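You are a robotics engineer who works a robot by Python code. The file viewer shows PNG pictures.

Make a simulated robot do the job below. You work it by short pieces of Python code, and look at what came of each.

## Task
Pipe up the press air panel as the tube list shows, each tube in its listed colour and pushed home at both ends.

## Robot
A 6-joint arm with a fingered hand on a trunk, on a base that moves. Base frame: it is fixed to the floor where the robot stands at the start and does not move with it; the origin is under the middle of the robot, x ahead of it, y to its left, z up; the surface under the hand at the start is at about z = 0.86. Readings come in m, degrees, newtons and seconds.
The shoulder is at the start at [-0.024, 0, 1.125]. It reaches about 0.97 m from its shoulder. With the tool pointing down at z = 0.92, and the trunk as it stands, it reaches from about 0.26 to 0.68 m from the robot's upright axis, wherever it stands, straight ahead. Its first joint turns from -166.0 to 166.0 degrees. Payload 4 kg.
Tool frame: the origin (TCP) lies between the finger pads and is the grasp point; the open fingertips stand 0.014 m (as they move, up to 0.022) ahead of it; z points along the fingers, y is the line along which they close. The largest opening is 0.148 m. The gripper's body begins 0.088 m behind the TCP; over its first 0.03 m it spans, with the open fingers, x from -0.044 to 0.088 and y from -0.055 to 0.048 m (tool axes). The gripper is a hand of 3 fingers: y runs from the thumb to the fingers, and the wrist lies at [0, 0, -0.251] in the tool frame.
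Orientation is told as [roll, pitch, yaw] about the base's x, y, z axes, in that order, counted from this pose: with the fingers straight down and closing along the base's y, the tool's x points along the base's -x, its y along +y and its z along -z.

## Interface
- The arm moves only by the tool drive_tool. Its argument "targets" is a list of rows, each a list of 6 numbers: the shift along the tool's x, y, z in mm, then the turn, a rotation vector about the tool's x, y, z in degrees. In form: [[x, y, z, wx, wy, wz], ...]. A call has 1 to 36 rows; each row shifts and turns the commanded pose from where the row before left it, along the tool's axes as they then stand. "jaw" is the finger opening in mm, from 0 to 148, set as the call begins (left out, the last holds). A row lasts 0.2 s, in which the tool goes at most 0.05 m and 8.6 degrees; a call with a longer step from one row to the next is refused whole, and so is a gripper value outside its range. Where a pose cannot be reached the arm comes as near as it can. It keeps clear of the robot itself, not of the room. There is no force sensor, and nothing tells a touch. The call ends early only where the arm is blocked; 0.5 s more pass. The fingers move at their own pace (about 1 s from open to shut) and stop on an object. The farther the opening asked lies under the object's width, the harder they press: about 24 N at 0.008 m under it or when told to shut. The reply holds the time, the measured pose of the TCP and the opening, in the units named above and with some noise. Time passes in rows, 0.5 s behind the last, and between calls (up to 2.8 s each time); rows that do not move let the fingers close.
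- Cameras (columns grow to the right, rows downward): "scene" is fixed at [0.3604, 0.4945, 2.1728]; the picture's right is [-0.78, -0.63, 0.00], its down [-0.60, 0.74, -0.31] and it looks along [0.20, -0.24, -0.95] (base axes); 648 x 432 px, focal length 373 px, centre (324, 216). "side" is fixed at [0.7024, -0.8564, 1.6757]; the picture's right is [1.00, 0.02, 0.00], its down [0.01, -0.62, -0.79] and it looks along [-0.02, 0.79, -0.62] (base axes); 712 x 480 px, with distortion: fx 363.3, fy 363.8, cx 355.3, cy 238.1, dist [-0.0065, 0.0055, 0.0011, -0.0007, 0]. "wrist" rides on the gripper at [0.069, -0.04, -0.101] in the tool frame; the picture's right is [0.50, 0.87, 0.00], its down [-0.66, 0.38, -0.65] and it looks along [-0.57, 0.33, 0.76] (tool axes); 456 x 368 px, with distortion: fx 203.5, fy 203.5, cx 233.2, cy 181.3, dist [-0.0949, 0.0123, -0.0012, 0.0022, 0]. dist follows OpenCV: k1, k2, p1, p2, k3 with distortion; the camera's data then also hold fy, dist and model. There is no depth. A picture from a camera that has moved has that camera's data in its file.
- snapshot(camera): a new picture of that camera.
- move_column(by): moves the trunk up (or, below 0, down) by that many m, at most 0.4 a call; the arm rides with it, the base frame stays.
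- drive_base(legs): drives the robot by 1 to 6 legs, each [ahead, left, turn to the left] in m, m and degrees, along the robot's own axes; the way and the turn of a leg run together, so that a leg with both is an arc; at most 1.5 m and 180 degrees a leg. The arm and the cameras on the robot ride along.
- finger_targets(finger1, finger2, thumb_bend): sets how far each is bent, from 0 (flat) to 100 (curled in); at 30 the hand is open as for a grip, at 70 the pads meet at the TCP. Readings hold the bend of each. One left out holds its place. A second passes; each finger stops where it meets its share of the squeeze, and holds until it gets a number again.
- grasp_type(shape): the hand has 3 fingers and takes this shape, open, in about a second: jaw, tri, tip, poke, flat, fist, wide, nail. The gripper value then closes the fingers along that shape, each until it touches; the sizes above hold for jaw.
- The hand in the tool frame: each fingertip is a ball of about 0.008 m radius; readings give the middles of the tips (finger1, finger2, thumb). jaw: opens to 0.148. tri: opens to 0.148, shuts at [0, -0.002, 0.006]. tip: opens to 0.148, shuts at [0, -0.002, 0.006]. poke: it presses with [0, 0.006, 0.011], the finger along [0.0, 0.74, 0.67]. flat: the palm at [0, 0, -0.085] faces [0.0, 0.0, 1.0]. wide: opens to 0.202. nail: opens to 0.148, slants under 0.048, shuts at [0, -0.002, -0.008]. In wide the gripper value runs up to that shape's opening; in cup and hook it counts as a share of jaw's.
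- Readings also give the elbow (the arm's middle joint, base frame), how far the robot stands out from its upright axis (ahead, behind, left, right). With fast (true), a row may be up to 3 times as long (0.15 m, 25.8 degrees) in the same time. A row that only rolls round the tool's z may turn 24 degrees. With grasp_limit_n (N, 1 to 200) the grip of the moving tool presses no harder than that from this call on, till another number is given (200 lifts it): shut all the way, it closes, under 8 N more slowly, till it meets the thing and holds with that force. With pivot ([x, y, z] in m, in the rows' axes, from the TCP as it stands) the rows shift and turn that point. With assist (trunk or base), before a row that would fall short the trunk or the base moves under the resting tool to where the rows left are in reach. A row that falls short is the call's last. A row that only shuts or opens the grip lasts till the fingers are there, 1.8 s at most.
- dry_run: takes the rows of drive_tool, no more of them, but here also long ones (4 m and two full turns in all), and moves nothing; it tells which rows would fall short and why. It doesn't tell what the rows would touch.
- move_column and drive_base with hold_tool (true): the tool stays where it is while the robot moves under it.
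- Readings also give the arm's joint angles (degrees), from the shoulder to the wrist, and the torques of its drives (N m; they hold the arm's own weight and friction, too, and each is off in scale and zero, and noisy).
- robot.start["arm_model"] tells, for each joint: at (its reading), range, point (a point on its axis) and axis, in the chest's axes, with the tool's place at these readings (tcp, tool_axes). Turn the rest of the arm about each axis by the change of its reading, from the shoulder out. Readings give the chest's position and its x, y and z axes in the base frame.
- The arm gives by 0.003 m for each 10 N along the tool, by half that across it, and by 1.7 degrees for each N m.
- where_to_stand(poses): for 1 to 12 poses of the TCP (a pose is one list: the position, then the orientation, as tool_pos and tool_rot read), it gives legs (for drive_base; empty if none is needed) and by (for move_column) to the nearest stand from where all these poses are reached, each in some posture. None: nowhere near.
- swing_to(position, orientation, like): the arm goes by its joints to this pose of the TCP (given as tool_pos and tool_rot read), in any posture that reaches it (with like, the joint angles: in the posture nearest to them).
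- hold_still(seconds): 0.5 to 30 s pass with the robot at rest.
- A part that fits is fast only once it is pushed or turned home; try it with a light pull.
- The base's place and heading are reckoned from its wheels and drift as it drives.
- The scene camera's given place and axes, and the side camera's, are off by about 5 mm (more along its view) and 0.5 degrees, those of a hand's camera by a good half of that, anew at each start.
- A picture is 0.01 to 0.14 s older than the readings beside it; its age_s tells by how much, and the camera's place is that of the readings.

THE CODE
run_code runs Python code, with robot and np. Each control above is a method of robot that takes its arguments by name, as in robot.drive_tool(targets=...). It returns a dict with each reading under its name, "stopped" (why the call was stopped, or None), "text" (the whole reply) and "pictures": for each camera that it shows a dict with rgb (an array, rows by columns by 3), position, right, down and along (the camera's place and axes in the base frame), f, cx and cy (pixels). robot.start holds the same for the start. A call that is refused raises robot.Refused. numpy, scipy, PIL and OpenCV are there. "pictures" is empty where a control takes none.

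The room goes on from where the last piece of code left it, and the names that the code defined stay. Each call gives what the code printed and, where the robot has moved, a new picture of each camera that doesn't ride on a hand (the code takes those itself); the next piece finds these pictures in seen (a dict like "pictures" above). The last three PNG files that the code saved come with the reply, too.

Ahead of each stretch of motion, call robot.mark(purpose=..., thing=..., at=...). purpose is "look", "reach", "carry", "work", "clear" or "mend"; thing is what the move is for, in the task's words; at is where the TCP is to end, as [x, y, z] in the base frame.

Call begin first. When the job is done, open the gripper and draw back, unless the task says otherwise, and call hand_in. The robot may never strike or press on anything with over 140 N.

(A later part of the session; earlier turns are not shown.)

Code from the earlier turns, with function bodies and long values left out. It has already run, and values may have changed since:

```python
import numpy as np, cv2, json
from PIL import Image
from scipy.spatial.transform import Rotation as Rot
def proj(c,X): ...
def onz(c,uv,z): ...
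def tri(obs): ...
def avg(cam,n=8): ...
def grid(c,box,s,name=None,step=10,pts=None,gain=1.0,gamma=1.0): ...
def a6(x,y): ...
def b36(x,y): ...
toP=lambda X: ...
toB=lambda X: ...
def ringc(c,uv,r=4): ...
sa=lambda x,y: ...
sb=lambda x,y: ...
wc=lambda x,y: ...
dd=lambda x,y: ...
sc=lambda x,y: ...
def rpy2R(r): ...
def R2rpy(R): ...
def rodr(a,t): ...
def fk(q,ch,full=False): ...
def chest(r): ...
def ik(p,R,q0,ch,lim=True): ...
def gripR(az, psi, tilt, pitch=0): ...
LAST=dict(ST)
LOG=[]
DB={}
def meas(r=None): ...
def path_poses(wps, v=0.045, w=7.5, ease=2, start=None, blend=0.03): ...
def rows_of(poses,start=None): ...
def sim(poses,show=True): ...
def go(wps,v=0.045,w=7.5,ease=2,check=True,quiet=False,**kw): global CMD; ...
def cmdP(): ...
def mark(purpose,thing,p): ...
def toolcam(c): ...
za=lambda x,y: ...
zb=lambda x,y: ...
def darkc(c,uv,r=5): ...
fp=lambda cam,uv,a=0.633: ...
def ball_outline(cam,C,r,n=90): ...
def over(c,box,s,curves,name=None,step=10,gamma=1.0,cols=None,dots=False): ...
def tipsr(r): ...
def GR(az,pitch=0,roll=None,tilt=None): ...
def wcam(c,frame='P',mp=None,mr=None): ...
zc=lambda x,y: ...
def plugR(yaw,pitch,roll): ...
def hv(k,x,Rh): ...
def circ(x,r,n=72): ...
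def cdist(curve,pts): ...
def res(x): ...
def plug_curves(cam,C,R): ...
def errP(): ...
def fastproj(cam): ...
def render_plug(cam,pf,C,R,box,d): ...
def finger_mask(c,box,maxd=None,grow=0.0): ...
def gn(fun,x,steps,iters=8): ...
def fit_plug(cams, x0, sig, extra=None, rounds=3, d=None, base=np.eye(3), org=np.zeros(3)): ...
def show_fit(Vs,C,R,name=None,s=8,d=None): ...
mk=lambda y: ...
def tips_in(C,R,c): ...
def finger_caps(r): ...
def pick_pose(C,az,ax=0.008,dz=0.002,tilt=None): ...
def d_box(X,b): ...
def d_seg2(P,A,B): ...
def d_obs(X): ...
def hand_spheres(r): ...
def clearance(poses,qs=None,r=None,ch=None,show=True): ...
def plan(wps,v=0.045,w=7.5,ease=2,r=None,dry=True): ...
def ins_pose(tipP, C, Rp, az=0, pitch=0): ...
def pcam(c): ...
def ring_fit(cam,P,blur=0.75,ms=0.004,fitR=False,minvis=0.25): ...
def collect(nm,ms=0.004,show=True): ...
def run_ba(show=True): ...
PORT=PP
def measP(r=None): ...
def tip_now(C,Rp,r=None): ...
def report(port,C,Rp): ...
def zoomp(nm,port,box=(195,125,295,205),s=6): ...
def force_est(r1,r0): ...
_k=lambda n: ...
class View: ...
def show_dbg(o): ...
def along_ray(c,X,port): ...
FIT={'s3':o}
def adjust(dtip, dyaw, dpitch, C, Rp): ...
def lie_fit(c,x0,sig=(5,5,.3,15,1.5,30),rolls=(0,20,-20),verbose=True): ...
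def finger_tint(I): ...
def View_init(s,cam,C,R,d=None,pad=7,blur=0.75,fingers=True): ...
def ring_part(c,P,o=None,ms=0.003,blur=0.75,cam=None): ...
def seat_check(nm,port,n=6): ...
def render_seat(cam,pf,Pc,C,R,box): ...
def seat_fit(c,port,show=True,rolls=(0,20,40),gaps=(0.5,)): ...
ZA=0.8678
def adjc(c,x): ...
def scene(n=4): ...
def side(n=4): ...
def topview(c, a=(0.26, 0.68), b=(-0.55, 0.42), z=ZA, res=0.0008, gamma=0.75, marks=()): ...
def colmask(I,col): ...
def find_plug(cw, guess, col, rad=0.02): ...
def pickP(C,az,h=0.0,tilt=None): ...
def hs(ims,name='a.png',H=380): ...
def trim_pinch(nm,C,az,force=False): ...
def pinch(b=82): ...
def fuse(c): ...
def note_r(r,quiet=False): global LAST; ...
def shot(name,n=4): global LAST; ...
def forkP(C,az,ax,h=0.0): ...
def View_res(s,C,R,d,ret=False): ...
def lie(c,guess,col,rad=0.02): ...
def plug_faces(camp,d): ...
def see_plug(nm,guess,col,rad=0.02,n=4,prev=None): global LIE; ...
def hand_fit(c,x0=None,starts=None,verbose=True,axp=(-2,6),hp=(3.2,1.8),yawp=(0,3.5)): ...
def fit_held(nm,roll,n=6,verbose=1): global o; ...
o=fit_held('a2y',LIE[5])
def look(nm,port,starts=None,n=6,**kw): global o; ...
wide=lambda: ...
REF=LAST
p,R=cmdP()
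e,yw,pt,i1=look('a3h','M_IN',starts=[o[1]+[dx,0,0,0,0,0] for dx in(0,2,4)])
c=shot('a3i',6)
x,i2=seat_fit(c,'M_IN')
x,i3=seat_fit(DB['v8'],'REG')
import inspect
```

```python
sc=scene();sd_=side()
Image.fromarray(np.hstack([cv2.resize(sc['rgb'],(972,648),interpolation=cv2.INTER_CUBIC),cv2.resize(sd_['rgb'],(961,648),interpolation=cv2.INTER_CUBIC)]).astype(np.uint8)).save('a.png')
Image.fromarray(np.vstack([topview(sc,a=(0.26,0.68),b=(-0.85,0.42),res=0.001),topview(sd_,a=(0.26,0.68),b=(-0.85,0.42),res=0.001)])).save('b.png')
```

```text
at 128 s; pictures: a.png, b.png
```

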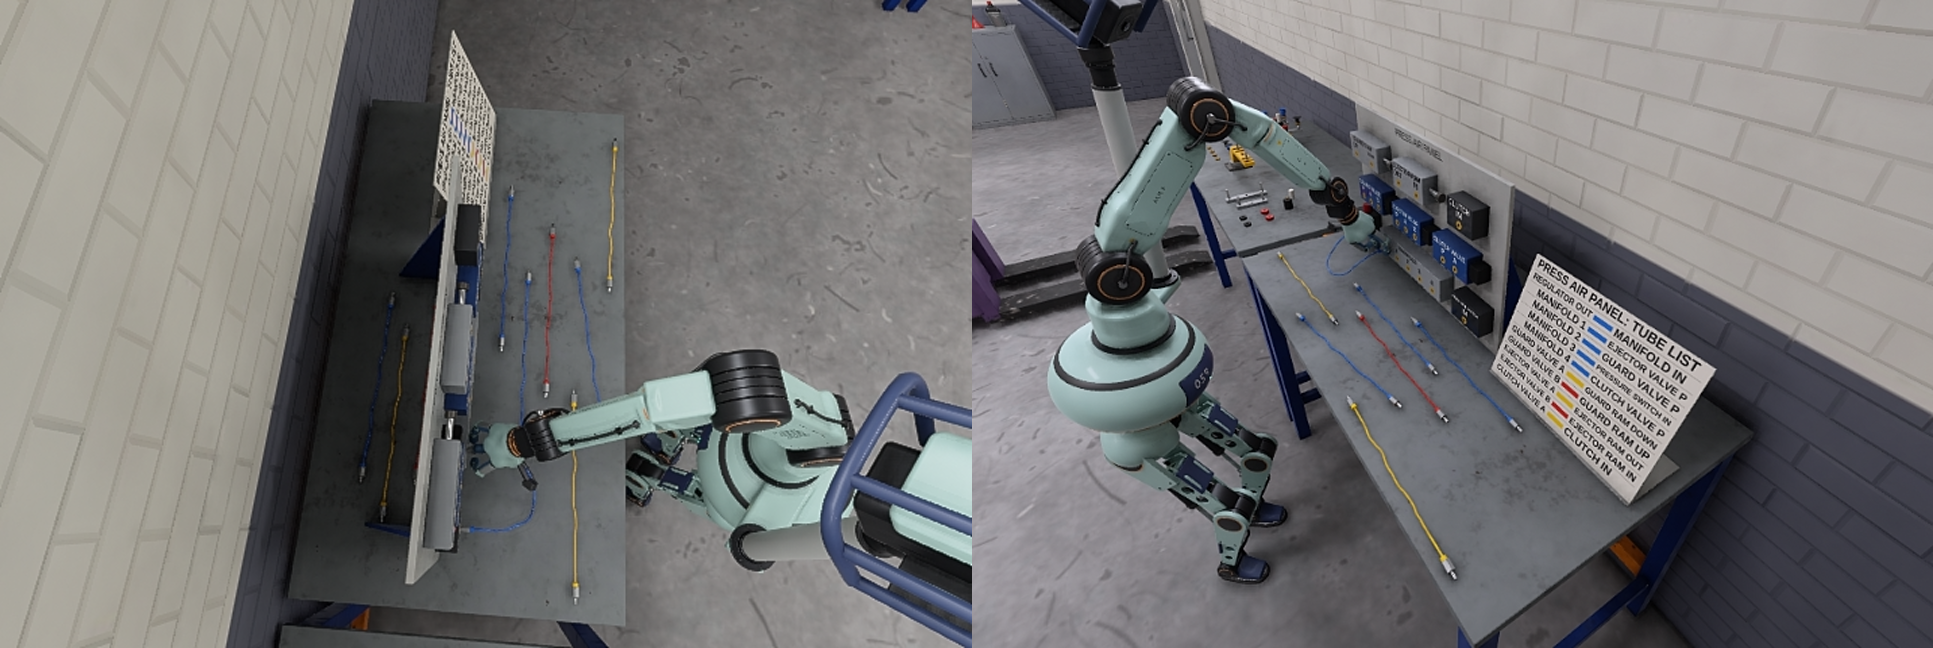

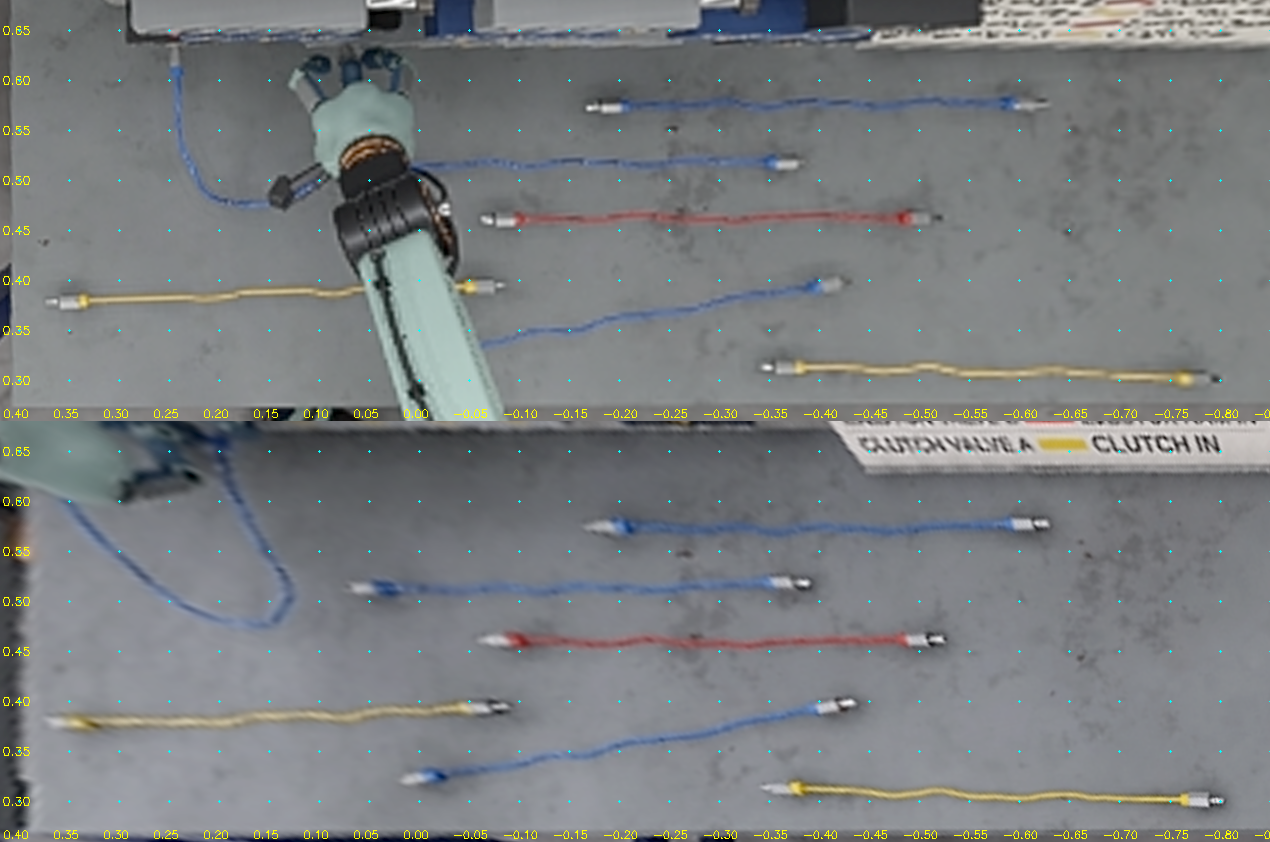

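```python
import time
from scipy.interpolate import CubicSpline
def spl(P,n=60):
    P=np.array(P,float);s=np.r_[0,np.cumsum(np.linalg.norm(np.diff(P,axis=0),axis=1))];return CubicSpline(s,P)(np.linspace(0,s[-1],n))
TUBES={'t1':spl([(0.604,0.079,0.942),(0.54,0.082,0.938),(0.48,0.11,0.93),(0.462,0.16,0.925),(0.48,0.215,0.93),(0.54,0.237,0.938),(0.604,0.239,0.942)])}
def tclear(wps,v=0.045,w=7.5,skip=0):
    poses=path_poses(wps,v,w,2);S,nf=hand_spheres(LAST);out={}
    for i,(p,R) in enumerate(poses):
        if i<skip:continue
        X=toP(p+S[:,:3]@R.T)
        for k,T in TUBES.items():
            d=np.linalg.norm(X[:,None]-T[None],axis=2).min(1)-S[:,3]-0.002;j=d.argmin()
            if d[j]<out.get(k,(30,))[0]/1e3:out[k]=(round(d[j]*1e3),i,'finger' if j<nf else 'cam' if j>=len(S)-2 else 'hand')
    print('tubes',out,'of',len(poses))
sc=scene();sd_=side()
hs([over(sc,(290,250,390,370),4,[proj(sc,TUBES['t1'])],None,0,dots=True),over(sd_,(250,150,330,220),6,[proj(sd_,TUBES['t1'])],None,0,dots=True)],'b.png',400)
Cg=np.array([0.510,0.038,ZA]);p,R=cmdP();ph,Rh=pickP(Cg,90,0.022)
wps=[(p+[-0.016,0,0.024],R),(np.array([0.535,0.045,0.955]),GR(55)),(ph+[0,0,0.012],Rh),(ph,Rh)];v=[0.018,0.04,0.035,0.02]
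tclear(wps,v,skip=2)
if plan(wps,v):
    mark('reach','blue tube for MANIFOLD 2',pickP(Cg,90)[0]);go(wps,v)
    C,az,im=see_plug('b2a',Cg[:2]-[0,0.004],'blue');hs([im,DB['b2a']['rgb']],H=400)
```

```text
tubes {'t1': (11, 7, 'finger')} of 16
n 16 maxerr 0.0 qmin [ -41.   26.    0.   96.  -23.   11. -122.] qmax [-25.  38.   0. 108.  35.  48.  19.] dq [ 2.  2.  0.  2. 19.  4. 26.]
clear mm: {'finger-man': (8, 0), 'finger-table': (24, 15)}
t 132.1 stop None P [0.5102 0.0244 0.8944] err [ 0.2 -0.9  0.8] q [-24.6, 37.8, 0.0, 96.0, 29.5, 47.8, -121.6]
b2a lie [512.8  37.6 867.8  92.8   0.3  10.3] cost 0.28 tips [[1.5, 25.4, 27.8], [-0.4, -19.2, 26.3]] err [-0.3 -0.8  0.9]
at 132 s; pictures: scene, side, b.png, a.png
```

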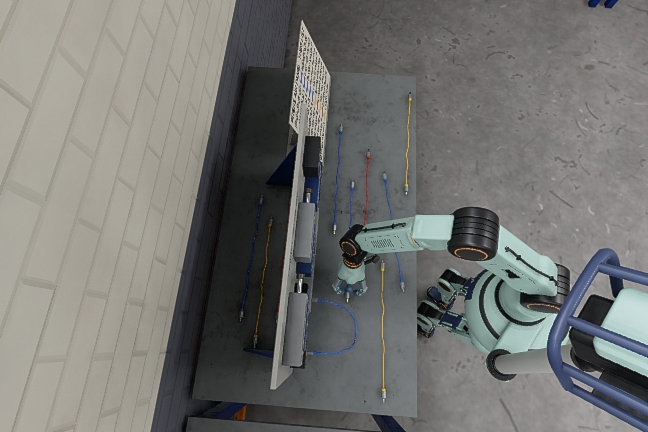

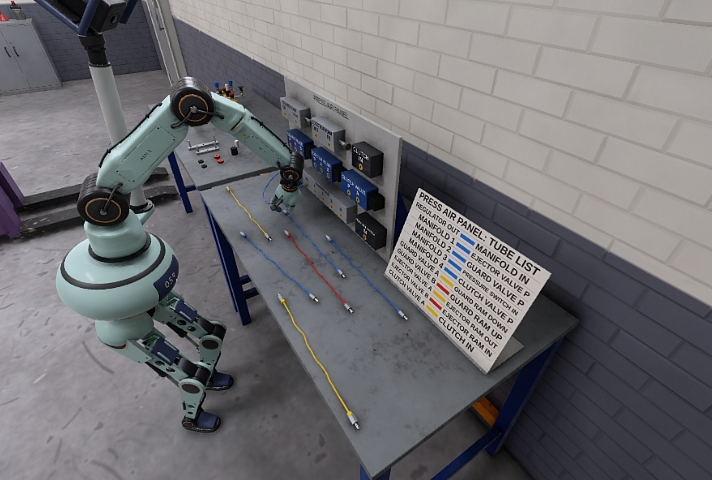

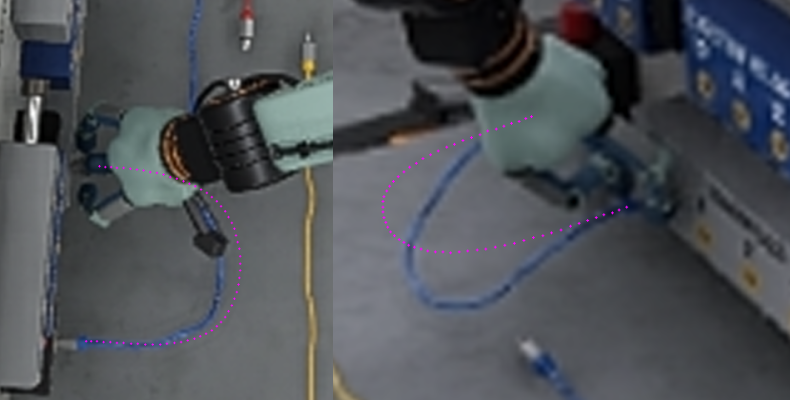

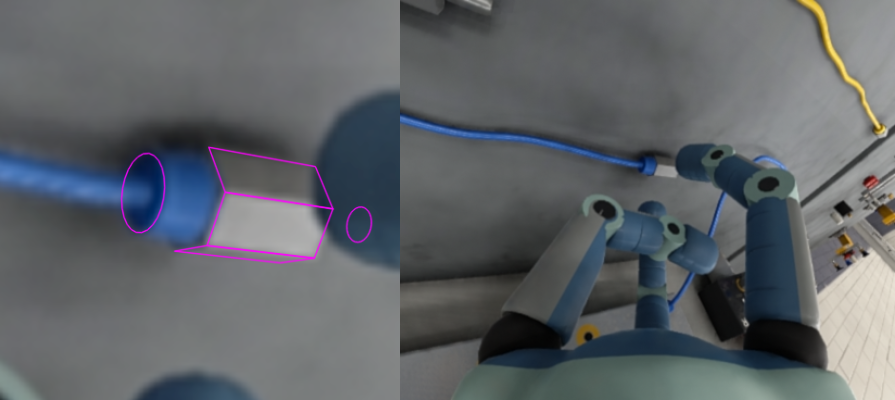

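```python
def descend(nm,C,az,col,b=85,auto=True):
    pt,Rt=pickP(C,az);e=errP()*[1,1,0]
    go([(pt-e+[0,0,0.008],Rt),(pt-e,Rt)],v=[0.012,0.006],w=6,ease=1,quiet=True)
    C2,az2,im=see_plug(nm,C[:2]-0.004*np.array([np.cos(np.radians(az)),np.sin(np.radians(az))]),col,prev=LIE)
    ims=[im]
    if not auto:return C2,az2,ims
    if np.linalg.norm(C2-C)>0.006 or abs(az2-az)>10: print('plug moved?');return C2,az2,ims
    if trim_pinch('',C2,az2):
        C2,az2,im=see_plug(nm+'2',C[:2]-0.004*np.array([np.cos(np.radians(az)),np.sin(np.radians(az))]),col,prev=LIE);ims.append(im)
    return C2,az2,ims
C,az,ims=descend('b2b',C,az,'blue');hs(ims,H=300)
```

```text
b2b lie [511.6  37.1 867.7  92.9  -0.1  11.3] cost 0.33 tips [[1.3, 23.1, 5.5], [1.4, -21.5, 3.9]] err [-2.5 -1.   0.6]
trim mm [ 0.9 -0.4  0. ] deg 0.1
at 133 s; pictures: scene, side, a.png
```

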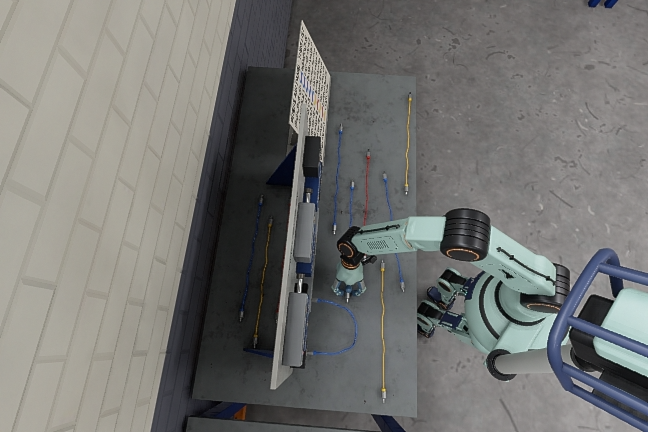

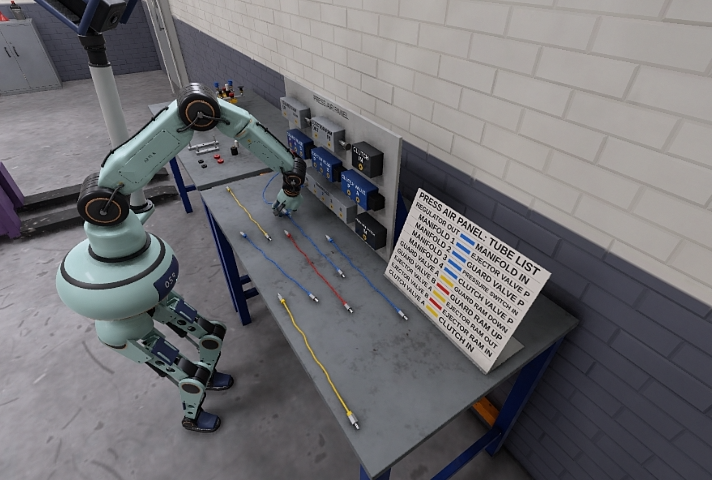

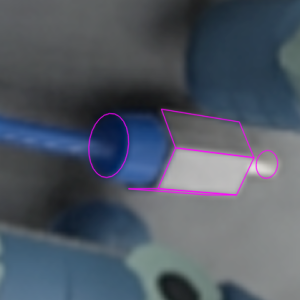

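```python
t=pinch(85);fit_held('b2c',LIE[5]);hs([show_fit(o[2],o[3],o[4]),grid(DB['b2c'],(208,148,296,198),6.6,None,0,gamma=0.6)],H=330)
print({k:(np.round(FIT[k][1],1).tolist(),np.round(np.array(DB[k]['r']['fingertips'][:2])*1e3,1).tolist()) for k in FIT if k[:2] in('a2','a3')})
```

```text
pinch [[9.8, 2.1, 0.1], [-10.6, 2.3, -0.6]] [71.0, 71.0, 100.0] dz 0.6
0.295 [ 4.8  0.3 -3.8  0.3  1.   6.1] tip [38.8  0.5 -3.2] pinch at [-4.9 -0.2  4.8]
0.335 [ 4.9  0.1 -4.  -0.8  0.   5. ] tip [38.9 -0.4 -4. ] pinch at [-5.1 -0.1  4.9]
0.402 [  4.   -1.8  -3.6  -6.   -3.2 -14.4] tip [37.7 -5.4 -5.5] pinch at [-4.5 -0.1  4.4]
{'a2p': ([5.5, -0.9, -2.5, -0.1, 5.3, 16.7], [[5.4, -4.6, -2.5], [-13.0, 7.3, 2.9]]), 'a2i': ([2.4, 0.5, -3.6, -1.5, -6.8, 36.3], [[5.2, -0.3, -0.5], [-10.2, -2.9, -1.0]]), 'a2m': ([13.6, -3.0, -6.6, 1.0, 9.6, -34.3], [[18.7, 12.4, 8.6], [-19.6, 12.3, 8.4]]), 'a2n': ([5.7, -1.3, -3.7, -0.3, -2.8, -6.9], [[7.6, -3.0, -1.2], [-11.1, 7.1, 3.8]]), 'a2r': ([0.4, 1.3, -2.6, 4.7, -2.7, 47.2], [[12.9, 2.9, 1.1], [-13.0, 3.2, 2.1]]), 'a2u': ([9.2, -0.4, -3.3, -0.2, -1.9, -6.5], [[9.8, 4.7, 3.8], [-8.6, 3.2, 5.0]]), 'a2y': ([2.6, 0.8, -2.4, -4.6, -2.5, 46.0], [[11.1, 2.3, 0.7], [-13.2, 2.6, 2.1]]), 'a2z': ([2.9, 1.0, -2.4, -6.9, -5.5, 47.3], [[11.1, 2.3, 0.7], [-13.2, 2.6, 2.1]]), 'a3a': ([-1.2, 1.8, -3.3, -9.4, -5.0, 41.1], [[13.2, -1.6, 0.3], [-11.5, -1.0, 0.1]]), 'a3b': ([1.5, 1.9, -2.7, -9.8, -4.8, 39.4], [[11.5, 1.3, 0.5], [-11.9, 2.7, 0.6]]), 'a3c': ([1.3, 1.9, -2.8, -8.7, -2.7, 41.4], [[11.5, 1.3, 0.5], [-11.9, 2.7, 0.6]]), 'a3d': ([-1.3, 1.6, -3.9, -8.2, -3.6, 42.6], [[12.8, -2.8, 0.2], [-12.3, -1.6, 0.6]]), 'a3e': ([-4.1, 1.8, -3.5, -8.5, -4.0, 33.2], [[13.8, -4.6, -1.5], [-11.8, -2.4, -1.1]]), 'a3f': ([-7.6, 2.4, -3.2, -7.2, -3.3, 42.9], [[12.5, -8.5, -2.5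], [-10.8, -4.0, -2.1]]), 'a3g': ([1.1, 2.0, -3.0, -7.8, -4.7, 38.6], [[12.3, 0.6, 0.8], [-12.2, 4.3, 1.6]]), 'a3h': ([5.1, 1.3, -2.8, -8.1, -3.7, 42.3], [[11.3, 3.4, 1.4], [-13.3, 7.0, 2.9]])}
at 134 s; pictures: scene, side, a.png
```

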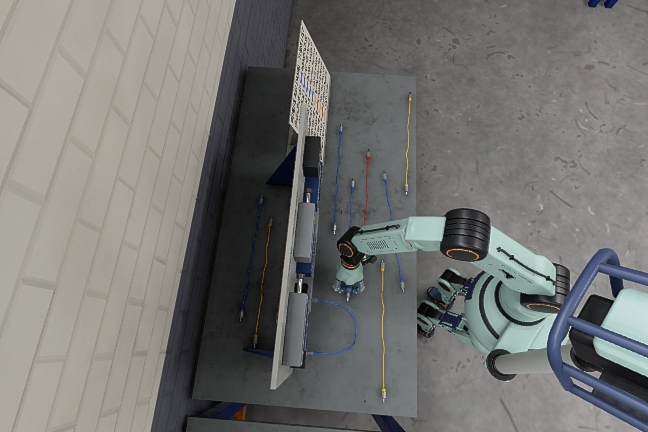

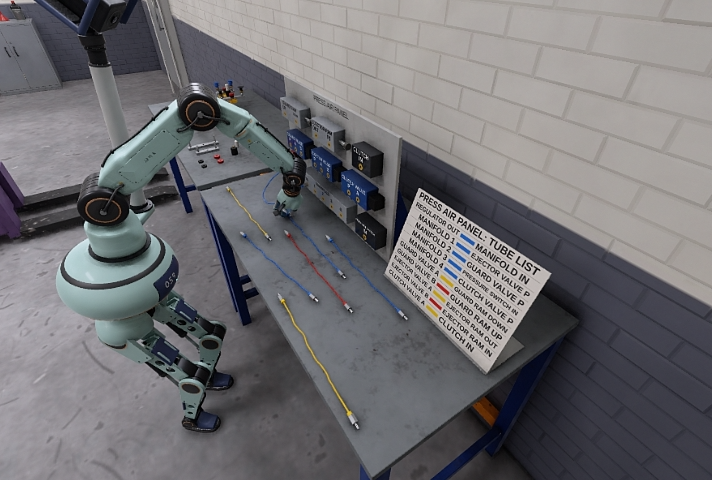

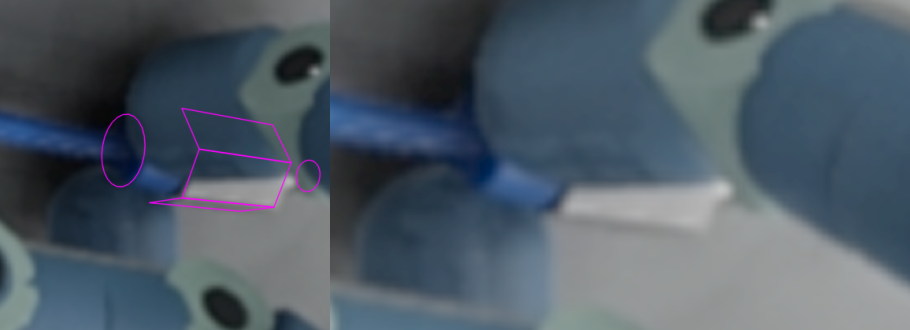

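```python
for r in LOG:
    if 'bend' in r and r['bend'][0]>64 and r['bend'][2]>90:
        print(r['time'],r['bend'],np.round(np.array(r['fingertips'][:2])*1e3,1).tolist(),np.round(toP(r['cmd'][0]),4))
print({k:(DB[k]['r']['time'],np.round(FIT[k][1],1).tolist()) for k in FIT if k in DB})
```

```text
Traceback (most recent call last):
  File "code94", line 4, in <module>
    print(r['time'],r['bend'],np.round(np.array(r['fingertips'][:2])*1e3,1).tolist(),np.round(toP(r['cmd'][0]),4))
                                                                                                  ~^^^^^^^
KeyError: 'cmd'
at 134 s; pictures: none, as the robot has not moved
```

```python
for r in LOG:
    if 'bend' in r and r['bend'][0]>64 and r['bend'][2]>90:
        print(r['time'],r['bend'][:2],np.round(np.array(r['fingertips'][:2])*1e3,1).tolist(),np.round(toP(r['tool_pos']),3))
print({k:(DB[k]['r']['time'],np.round(FIT[k][1],1).tolist()) for k in FIT if k in DB and k[:2] not in('a2','a3')})
```

```text
21.0 [65.0, 65.0] [[13.6, 3.0, 10.2], [-14.2, 5.1, 10.0]] [0.556 0.327 0.904]
24.6 [65.0, 65.0] [[13.6, 3.0, 10.2], [-13.6, 4.4, 10.3]] [0.579 0.237 0.953]
25.7 [65.0, 65.0] [[13.6, 3.0, 10.2], [-13.6, 4.4, 10.3]] [0.595 0.24  0.954]
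27.0 [66.0, 65.0] [[13.1, -0.3, 9.8], [-13.7, 4.4, 10.0]] [0.606 0.238 0.953]
27.9 [67.0, 65.0] [[12.0, 0.4, 9.2], [-13.5, 4.2, 9.8]] [0.611 0.24  0.955]
29.7 [70.0, 69.0] [[6.7, 0.3, 8.5], [-6.7, 3.3, 9.1]] [0.577 0.239 0.883]
35.2 [69.0, 70.0] [[12.8, 2.6, 2.8], [-12.3, 2.6, 2.4]] [0.574 0.294 0.872]
36.6 [69.0, 70.0] [[12.8, 2.6, 2.8], [-12.3, 2.6, 2.4]] [0.562 0.287 0.9  ]
39.3 [70.0, 70.0] [[12.8, 2.6, 2.8], [-12.3, 2.6, 2.4]] [0.593 0.241 0.948]
40.2 [70.0, 70.0] [[12.8, 2.6, 2.8], [-13.2, 2.3, 0.5]] [0.6   0.237 0.947]
41.6 [71.0, 71.0] [[12.0, 0.2, -0.1], [-13.1, -1.2, 0.3]] [0.606 0.238 0.947]
42.6 [70.0, 70.0] [[11.9, 1.5, 0.9], [-11.8, 2.1, 0.3]] [0.6   0.238 0.945]
43.8 [70.0, 70.0] [[11.9, 1.5, 0.9], [-11.8, 2.1, 0.3]] [0.602 0.239 0.947]
44.8 [70.0, 70.0] [[12.8, 1.3, 0.9], [-11.8, 2.1, 0.3]] [0.607 0.239 0.948]
45.9 [70.0, 71.0] [[13.1, 0.9, 0.7], [-11.8, 1.4, 1.0]] [0.611 0.238 0.947]
48.8 [70.0, 70.0] [[12.1, 3.0, 2.1], [-11.7, 2.4, 2.3]] [0.568 0.294 0.876]
52.6 [71.0, 71.0] [[11.3, 2.1, 0.6], [-9.5, 1.8, 0.4]] [0.556 0.28  0.871]
54.0 [71.0, 71.0] [[11.3, 2.1, 0.6], [-9.5, 1.8, 0.4]] [0.548 0.272 0.902]
56.6 [71.0, 71.0] [[10.9, 2.3, -0.2], [-9.5, 1.8, 0.4]] [0.582 0.238 0.945]
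58.0 [71.0, 71.0] [[10.4, 0.0, 0.0], [-10.2, 0.4, 0.1]] [0.594 0.238 0.948]
59.1 [72.0, 72.0] [[11.2, -2.6, -1.3], [-10.1, -1.0, -0.9]] [0.601 0.237 0.945]
60.3 [73.0, 73.0] [[10.4, -4.4, -1.5], [-10.0, -3.8, -2.0]] [0.611 0.238 0.946]
62.0 [73.0, 73.0] [[11.0, -6.2, -2.5], [-10.0, -4.8, -2.8]] [0.612 0.238 0.946]
62.9 [71.0, 71.0] [[10.6, 1.2, 0.0], [-9.7, 1.7, -0.3]] [0.603 0.238 0.946]
63.4 [71.0, 71.0] [[10.9, 3.5, -0.5], [-10.1, 3.0, 0.1]] [0.599 0.238 0.944]
72.7 [74.0, 67.0] [[5.4, -4.6, -2.5], [-13.0, 7.3, 2.9]] [ 0.542 -0.071  0.87 ]
77.5 [73.0, 73.0] [[5.2, -0.3, -0.5], [-10.2, -2.9, -1.0]] [0.584 0.079 0.944]
79.7 [74.0, 73.0] [[5.2, -0.3, -0.5], [-10.2, -2.9, -1.0]] [ 0.552 -0.001  0.872]
86.6 [73.0, 68.0] [[7.6, -3.0, -1.2], [-11.1, 7.1, 3.8]] [ 0.552 -0.007  0.872]
90.6 [70.0, 69.0] [[12.9, 2.9, 1.1], [-13.0, 3.2, 2.1]] [ 0.55  -0.01   0.874]
93.9 [65.0, 65.0] [[14.5, 8.8, 6.0], [-15.8, 8.1, 5.5]] [ 0.537 -0.006  0.873]
94.8 [65.0, 65.0] [[14.5, 8.8, 6.0], [-15.8, 8.1, 5.5]] [ 0.543 -0.011  0.872]
96.0 [69.0, 70.0] [[9.8, 4.7, 3.8], [-8.6, 3.2, 5.0]] [ 0.543 -0.011  0.873]
104.7 [70.0, 70.0] [[9.2, 1.8, 4.1], [-9.2, 5.1, 4.1]] [ 0.543 -0.011  0.873]
116.7 [70.0, 69.0] [[11.1, 2.3, 0.7], [-13.2, 2.6, 2.1]] [ 0.548 -0.016  0.872]
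119.3 [70.0, 69.0] [[11.1, 2.3, 0.7], [-13.2, 2.6, 2.1]] [0.586 0.078 0.945]
120.7 [71.0, 71.0] [[13.2, -1.6, 0.3], [-11.5, -1.0, 0.1]] [0.597 0.078 0.944]
121.6 [70.0, 70.0] [[11.5, 1.3, 0.5], [-11.9, 2.7, 0.6]] [0.593 0.079 0.943]
122.6 [70.0, 70.0] [[11.5, 1.3, 0.5], [-11.9, 2.7, 0.6]] [0.6   0.081 0.944]
123.8 [71.0, 71.0] [[12.8, -2.8, 0.2], [-12.3, -1.6, 0.6]] [0.607 0.079 0.947]
124.8 [72.0, 72.0] [[13.8, -4.6, -1.5], [-11.8, -2.4, -1.1]] [0.613 0.078 0.945]
125.7 [73.0, 72.0] [[12.5, -8.5, -2.5], [-10.8, -4.0, -2.1]] [0.617 0.078 0.945]
126.6 [71.0, 70.0] [[12.3, 0.6, 0.8], [-12.2, 4.3, 1.6]] [0.607 0.077 0.945]
127.3 [70.0, 68.0] [[11.3, 3.4, 1.4], [-13.3, 7.0, 2.9]] [0.603 0.079 0.944]
134.3 [71.0, 71.0] [[9.8, 2.1, 0.1], [-10.6, 2.3, -0.6]] [0.512 0.024 0.872]
{'s3': (42.6, [-9.5, -0.2, -5.6, 2.1, 5.2, 1.8]), 's2': (41.6, [-12.6, -0.3, -5.2, 1.2, 1.9, 3.3]), 's1': (39.3, [-6.2, -0.0, -3.3, 1.0, -0.1, 0.7]), 'r3': (27.0, [-8.4, -1.8, -10.7, 8.9, 2.8, 5.3]), 'r4': (27.9, [-13.3, -2.6, -13.5, 8.6, 4.2, 3.8]), 's4': (43.8, [-9.7, -0.1, -5.5, 2.4, 4.7, 1.5]), 's5': (44.8, [-9.6, -0.6, -6.4, 3.9, 6.5, -0.0]), 's6': (45.9, [-12.2, -0.4, -7.0, 4.7, 10.2, -0.7]), 'v1': (56.6, [5.8, 1.0, -3.1, 1.0, 3.8, 5.8]), 'v2': (58.0, [4.2, 0.6, -3.6, 2.1, 3.6, 1.9]), 'v3': (59.1, [2.3, 0.6, -3.8, 1.4, 3.7, 1.0]), 'v4': (60.3, [-0.6, 0.3, -4.8, -1.2, 1.0, 0.6]), 'v5': (62.0, [-2.6, 0.4, -4.5, 0.3, 3.2, 0.5]), 'v6': (62.9, [5.7, 0.3, -4.1, -0.3, 1.9, 0.0]), 'v7': (63.4, [8.0, 0.5, -3.4, 0.1, 3.1, 0.1]), 'b2c': (134.3, [4.8, 0.3, -3.8, 0.3, 1.0, 6.1])}
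at 134 s; pictures: none, as the robot has not moved
```

```python
for k,pt_ in [('v1','REG'),('v2','REG'),('v3','REG'),('v4','REG'),('v5','REG'),('v6','REG'),('v7','REG')]+[(k,'M_IN') for k in('a2z','a3a','a3b','a3c','a3d','a3e','a3f','a3g','a3h')]:
    t,yw,pt=tip_now(FIT[k][3],FIT[k][4],DB[k]['r']);print(k,np.round((t-PORT[pt_])*1e3,1),round(yw,1),round(pt,1))
Rz=lambda d:Rot.from_euler('z',d,degrees=True).as_matrix()
e0=np.array([-0.0012,-0.001,0.0003])
pi_,Ri=ins_pose(PORT['M2']-[0.007,0,0],o[3],o[4]);p,R=cmdP()
wps=[(p+[0,-0.004,0.018],R),(np.array([0.525,-0.015,0.925]),GR(50)),(pi_-e0-[0.024,-0.002,0.002],Rz(5)@Ri),(pi_-e0,Ri)];v=[0.014,0.035,0.035,0.012]
tclear(wps,v)
if plan(wps,v):
    mark('carry','blue tube, first plug to MANIFOLD 2',pi_);go(wps,v);e,yw,pt,i2=look('b2d','M2',starts=wide(),verbose=1);REF=LAST
    hs([i2],H=330);collect('b2d')
```

```text
v1 [-6.7  1.3  0.2] 1.3 0.3
v2 [4.  1.  1.6] 2.3 0.1
v3 [ 8.1 -0.5  0.2] 1.8 0.2
v4 [13.9 -1.7 -2.8] -0.8 -2.5
v5 [13.6 -0.2 -0.8] 0.7 -0.3
v6 [13.1 -1.4 -1.4] -0.1 -1.4
v7 [13.  -1.1 -1. ] 0.3 -0.2
a2z [-5.8 -1.7 -1.4] -2.6 -3.1
a3a [-0.  -1.5 -1. ] -3.5 -0.5
a3b [-0.9  0.5 -1. ] -3.0 -0.2
a3c [6.1 2.1 0.4] -2.0 1.7
a3d [10.4  0.6 -0.1] -1.5 0.7
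a3e [14.   0.2 -0.6] -1.7 0.4
a3f [14.8  0.4  0.4] -0.3 0.9
a3g [12.6  0.3  0.6] -1.0 -0.1
a3h [12.8  0.4  0.9] -1.4 1.0
tubes {} of 18
n 18 maxerr 0.0 qmin [ -28.   27.    0.   94.   -2.   16. -124.] qmax [-22.  41.   0. 108.  40.  49.  -6.] dq [ 1.  2.  0.  2. 10.  3. 16.]
clear mm: {'finger-table': (7, 0), 'finger-man': (29, 17)}
t 138.3 stop None P [ 0.5844 -0.051   0.9466] err [-1.8 -0.8  1. ] q [-27.8, 28.8, 0.0, 102.9, -1.8, 17.7, -5.6]
0.361 [ 6.   0.4 -3.8  0.3  4.4  7.1] tip [39.9  0.6 -1.2] pinch at [-5.8 -0.2  5.2]
0.366 [ 6.1  0.4 -3.9  0.3  4.6  6.2] tip [39.9  0.6 -1.2] pinch at [-5.8 -0.2  5.3]
0.37 [ 5.6  0.8 -3.6  1.6  5.9  8. ] tip [39.4  1.7 -0.1] pinch at [-5.3 -0.3  5.1]
b2d fit 0.36 [ 6.   0.4 -3.8  0.3  4.4  7.1] pinch [-5.8 -0.2  5.2] | ring [-1.   0.7] area 7 con 20 | tip-port [-5.6 -0.3  2.3] tip-ring [-5.6 -0.3  2.3] yaw -0.3 pitch 3.5 tips [[9.8, 2.1, 0.1], [-10.6, 2.3, -0.6]] err [-2.1 -1.2  0.6]
b2d M_IN [0.1 1. ] vis 0.48 cost 1.15 con 31 dist 0.160
b2d M1 [0.5 0.2] vis 1.01 cost 0.30 con 81 dist 0.149
b2d M4 [-0.9  0.1] vis 1.02 cost 0.43 con 82 dist 0.251
at 139 s; pictures: scene, side, a.png
```

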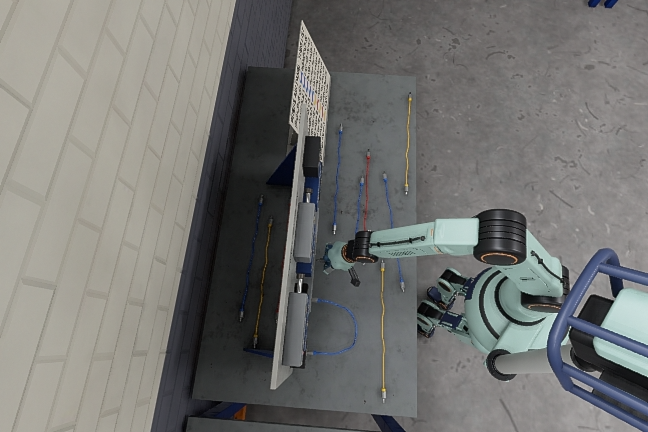

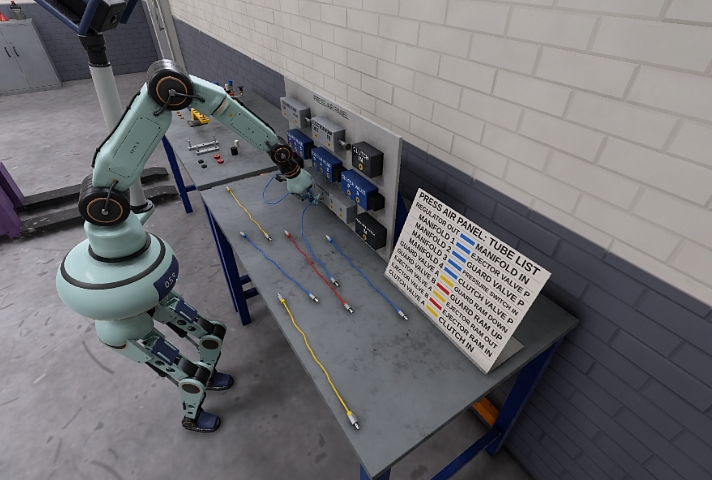

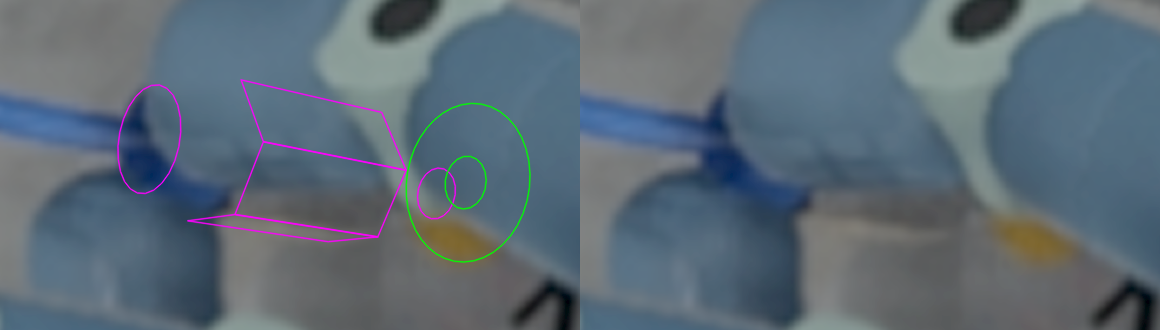

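```python
def feed(nm,port,d,dyaw,dpitch,depth=0.0055,stand=None):
    # d: lateral correction (b,z) mm; go to 3.5 mm standoff while correcting, then straight in
    t,yw,pt=tip_now(o[3],o[4]);gap=PORT[port][0]-t[0]
    p1,R1=adjust([max(gap-0.0035,0),d[0]*1e-3,d[1]*1e-3],dyaw,dpitch,o[3],o[4])
    go([(p1,R1),(p1+[min(gap,0.0035)+depth+0.001,0,0],R1)],v=0.005,w=2.5,ease=1,quiet=True);print('F',np.round(force_est(LAST,REF),1))
    return look(nm,port)
def push(nm,port,d,db=0,dz=0):
    p,R=cmdP();go([(p+[d,db,dz],R)],v=0.005,ease=1,quiet=True);print('F',np.round(force_est(LAST,REF),1))
    return look(nm,port)
mark('work','blue tube: push plug into MANIFOLD 2',cmdP()[0]+[0.022,0,0])
e,yw,pt,i1=feed('b2e','M2',(0.9,-1.7),0.5,-3.0);hs([i1],H=330)
```

```text
F [2.  0.1 1.6]
b2e fit 0.35 [ 4.4  0.3 -4.2 -0.   4.3  8.1] pinch [-5.9 -0.2  5. ] | ring [-0.4  0.4] area 32 con 23 | tip-port [5.2 0.3 0.6] tip-ring [5.2 0.7 0.2] yaw -0.1 pitch 0.1 tips [[9.6, 1.1, -0.8], [-10.8, -0.1, -0.1]] err [-1.9 -1.2  1. ]
at 140 s; pictures: scene, side, a.png
```

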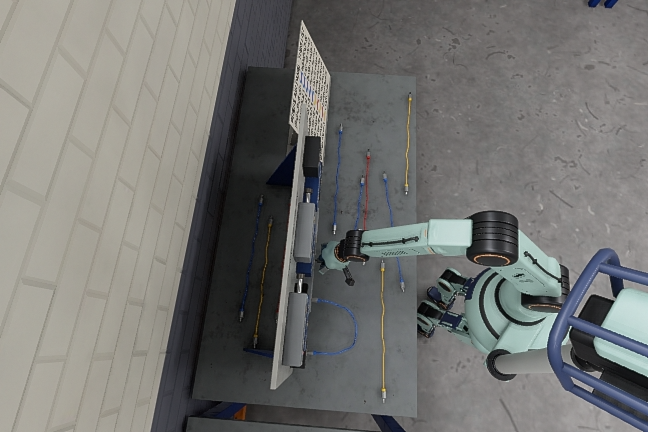

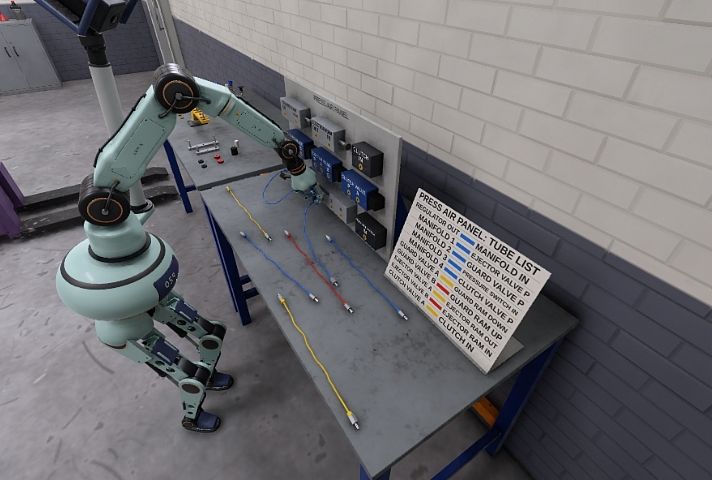

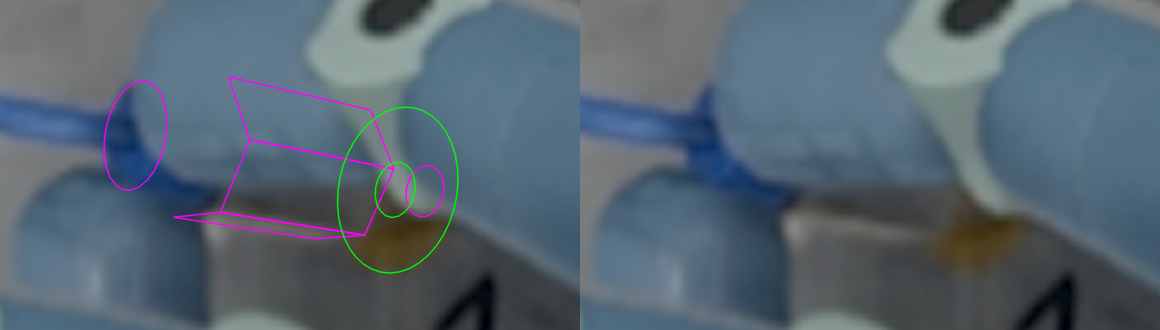

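```python
p,R=cmdP();go([(p+[0.020,0,-0.0004],R)],v=0.005,ease=1,quiet=True);print('F',np.round(force_est(LAST,REF),1))
e,yw,pt,i1=look('b2f','M2',starts=[o[1]+[dx,0,0,0,0,0] for dx in(-3,-5,-7,-9,-11)]);hs([i1],H=330)
```

```text
F [12.8 -0.2 -0.2]
b2f fit 0.33 [-1.5  0.2 -4.9 -1.8  1.5 10.9] pinch [-6.1  0.1  4.6] | ring [0.1 0.4] area 32 con 11 | tip-port [14.2 -0.8 -1.6] tip-ring [14.2 -0.9 -2. ] yaw -1.9 pitch -2.7 tips [[10.7, -5.3, -2.5], [-11.5, -5.2, -1.9]] err [-6.9 -1.1  1.2]
at 142 s; pictures: scene, side, a.png
```

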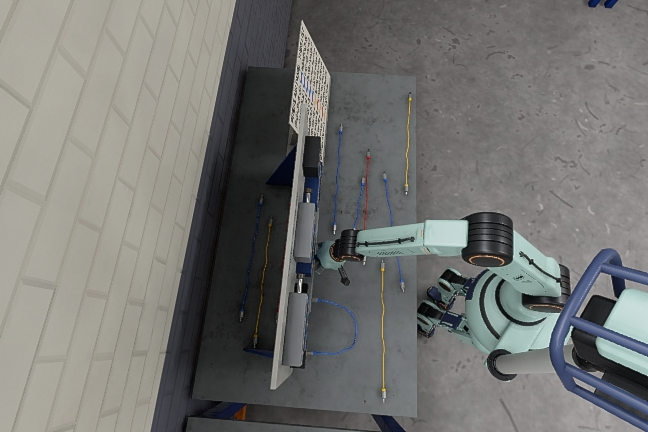

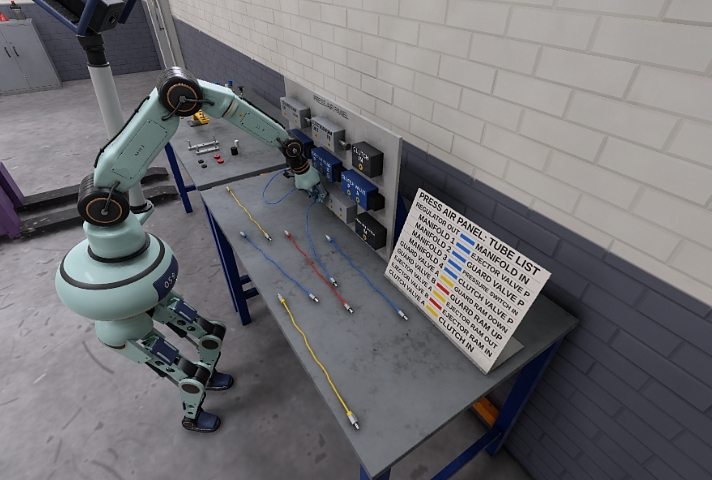

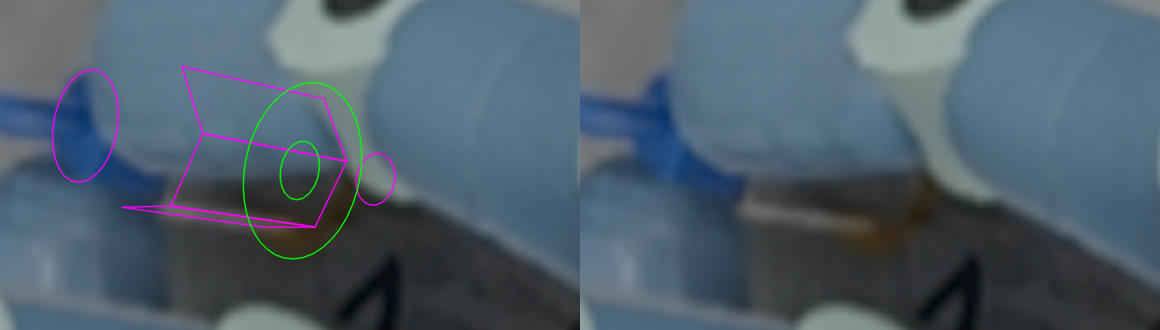

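```python
def release(nm,port,thing,back=0.0185):
    p,R=cmdP();go([(p+[-back,0,0.0005],R)],v=0.008,ease=1,quiet=True);print('F',np.round(force_est(LAST,REF),1))
    e,yw,pt,i1=look(nm,port,starts=[o[1]+[dx,0,dz,0,0,0] for dx in(6,8,10,12) for dz in(0,1.5)])
    if e[0]<0.0115: print('NOT HOME?');hs([i1],H=330);return False
    mark('clear',thing,cmdP()[0]);note_r(robot.finger_targets(finger1=61,finger2=61),True)
    c=shot(nm+'s',6);x,i2=seat_fit(c,port);SEAT[port]=x;hs([i1,i2],H=300);return True
SEAT={}
release('b2g','M2','blue tube at MANIFOLD 2')
sc=scene();sd_=side()
Image.fromarray(np.vstack([topview(sc,a=(0.26,0.68),b=(-0.65,0.3),res=0.001),topview(sd_,a=(0.26,0.68),b=(-0.65,0.3),res=0.001)])).save('b.png')
```

```text
F [-4.7 -0.7  2.9]
b2g fit 0.29 [ 8.4  0.6 -3.3 -1.4  1.7  8.2] pinch [-6.7  0.1  4.1] | ring [-1.1 -0.3] area 34 con 12 | tip-port [13.1 -0.8 -1.3] tip-ring [13.1  0.3 -1. ] yaw -1.5 pitch -2.2 tips [[10.7, 3.7, 0.2], [-10.2, 3.7, 1.4]] err [ 0.5 -1.8 -0.1]
M2 seat: cost 0.28 gap -0.1 mm ring [0.3 0. ] roll,yaw,pitch [10.   1.1  0.6]
at 145 s; pictures: scene, side, a.png, b.png
```

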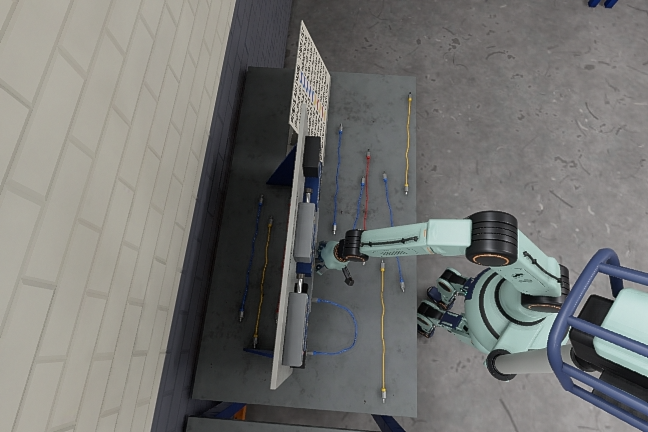

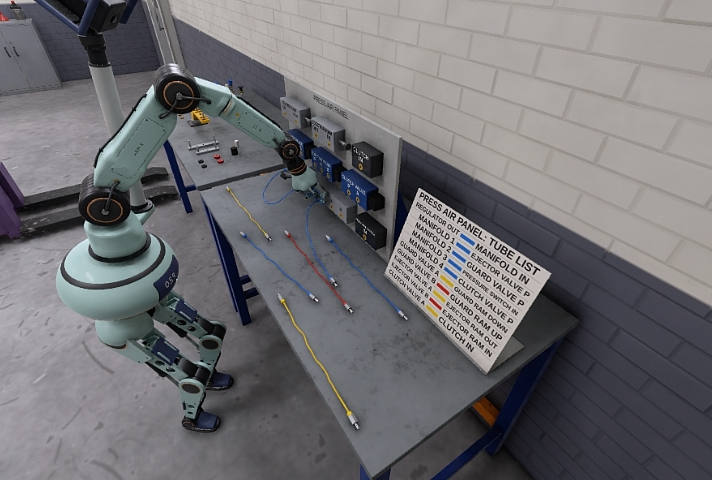

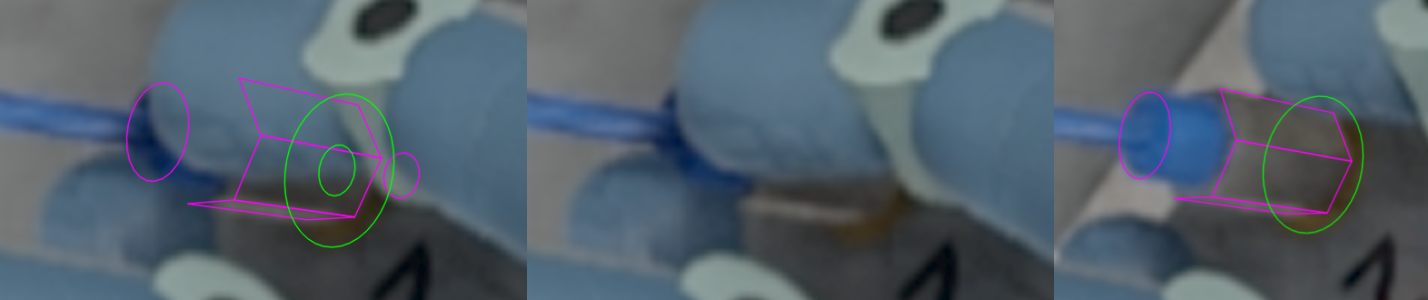

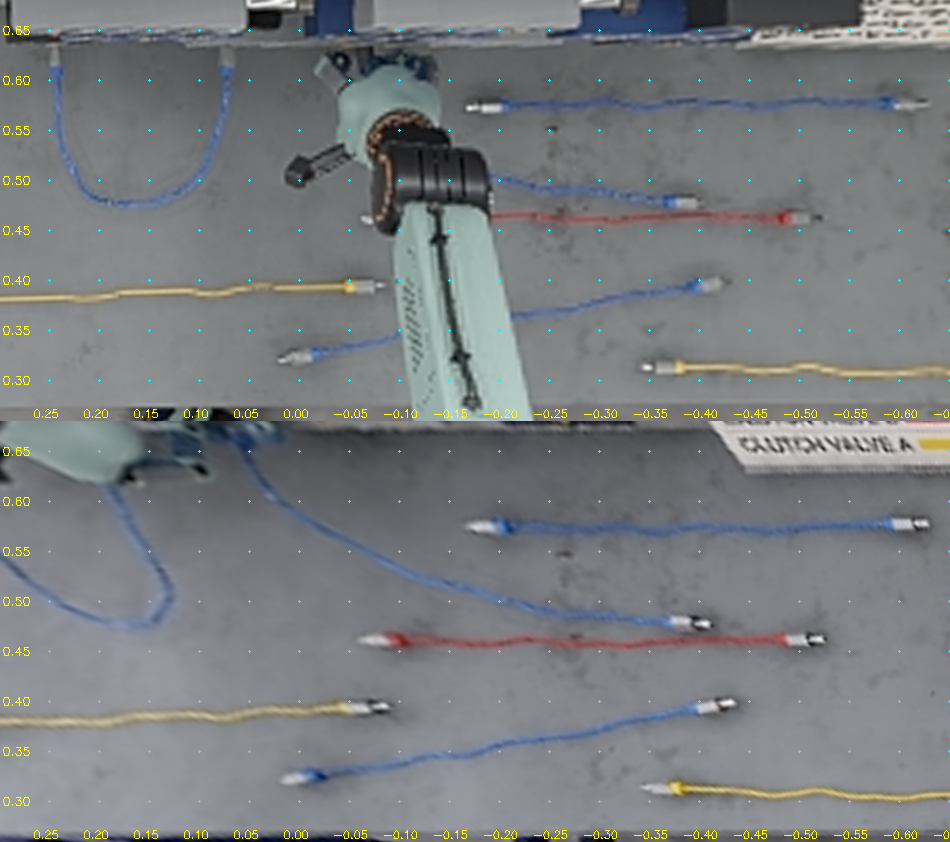

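```python
def to_plug(nm,Cg,azg,col,thing,vias=None,vv=None,h=0.022,retreat=True,rad=0.02):
    Cg=np.array([Cg[0],Cg[1],ZA]);p,R=cmdP();ph,Rh=pickP(Cg,azg,h)
    wps=([(p+[-0.016,0,0.024],R)] if retreat else [])+(vias or [])+[(ph+[0,0,0.02],Rh),(ph,Rh)]
    v=([0.018] if retreat else [])+(vv or [0.045]*len(vias or []))+[0.045,0.022]
    tclear(wps,v,skip=2)
    if not plan(wps,v):return None
    mark('reach',thing,pickP(Cg,azg)[0]);go(wps,v)
    C,az,im=see_plug(nm,Cg[:2]-0.004*np.array([np.cos(np.radians(azg)),np.sin(np.radians(azg))]),col,rad);hs([im,DB[nm]['rgb']],H=400);return C,az
res=to_plug('b1a',(0.325,-0.013),99,'blue','blue tube for MANIFOLD 1',vias=[(np.array([0.50,-0.045,0.975]),GR(30))])
```

```text
tubes {} of 18
n 18 maxerr 0.0 qmin [ -28.   18.    0.   97.   -2.   23. -148.] qmax [-13.  31.   0. 127.  42.  42.  -5.] dq [ 2.  3.  0.  4. 11.  3. 18.]
clear mm: {'finger-man': (12, 0), 'hand-mid': (24, 0), 'finger-table': (24, 17)}
t 148.9 stop None P [ 0.3266 -0.0265  0.8948] err [-0.4 -1.   1.2] q [-12.7, 23.5, 0.0, 126.9, 32.0, 40.0, -148.5]
b1a lie [325.5 -12.3 868.1 100.3   1.4   2.2] cost 0.36 tips [[0.2, 24.2, 26.7], [-1.8, -20.1, 26.3]] err [-0.7 -1.4  1. ]
at 149 s; pictures: scene, side, a.png
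```

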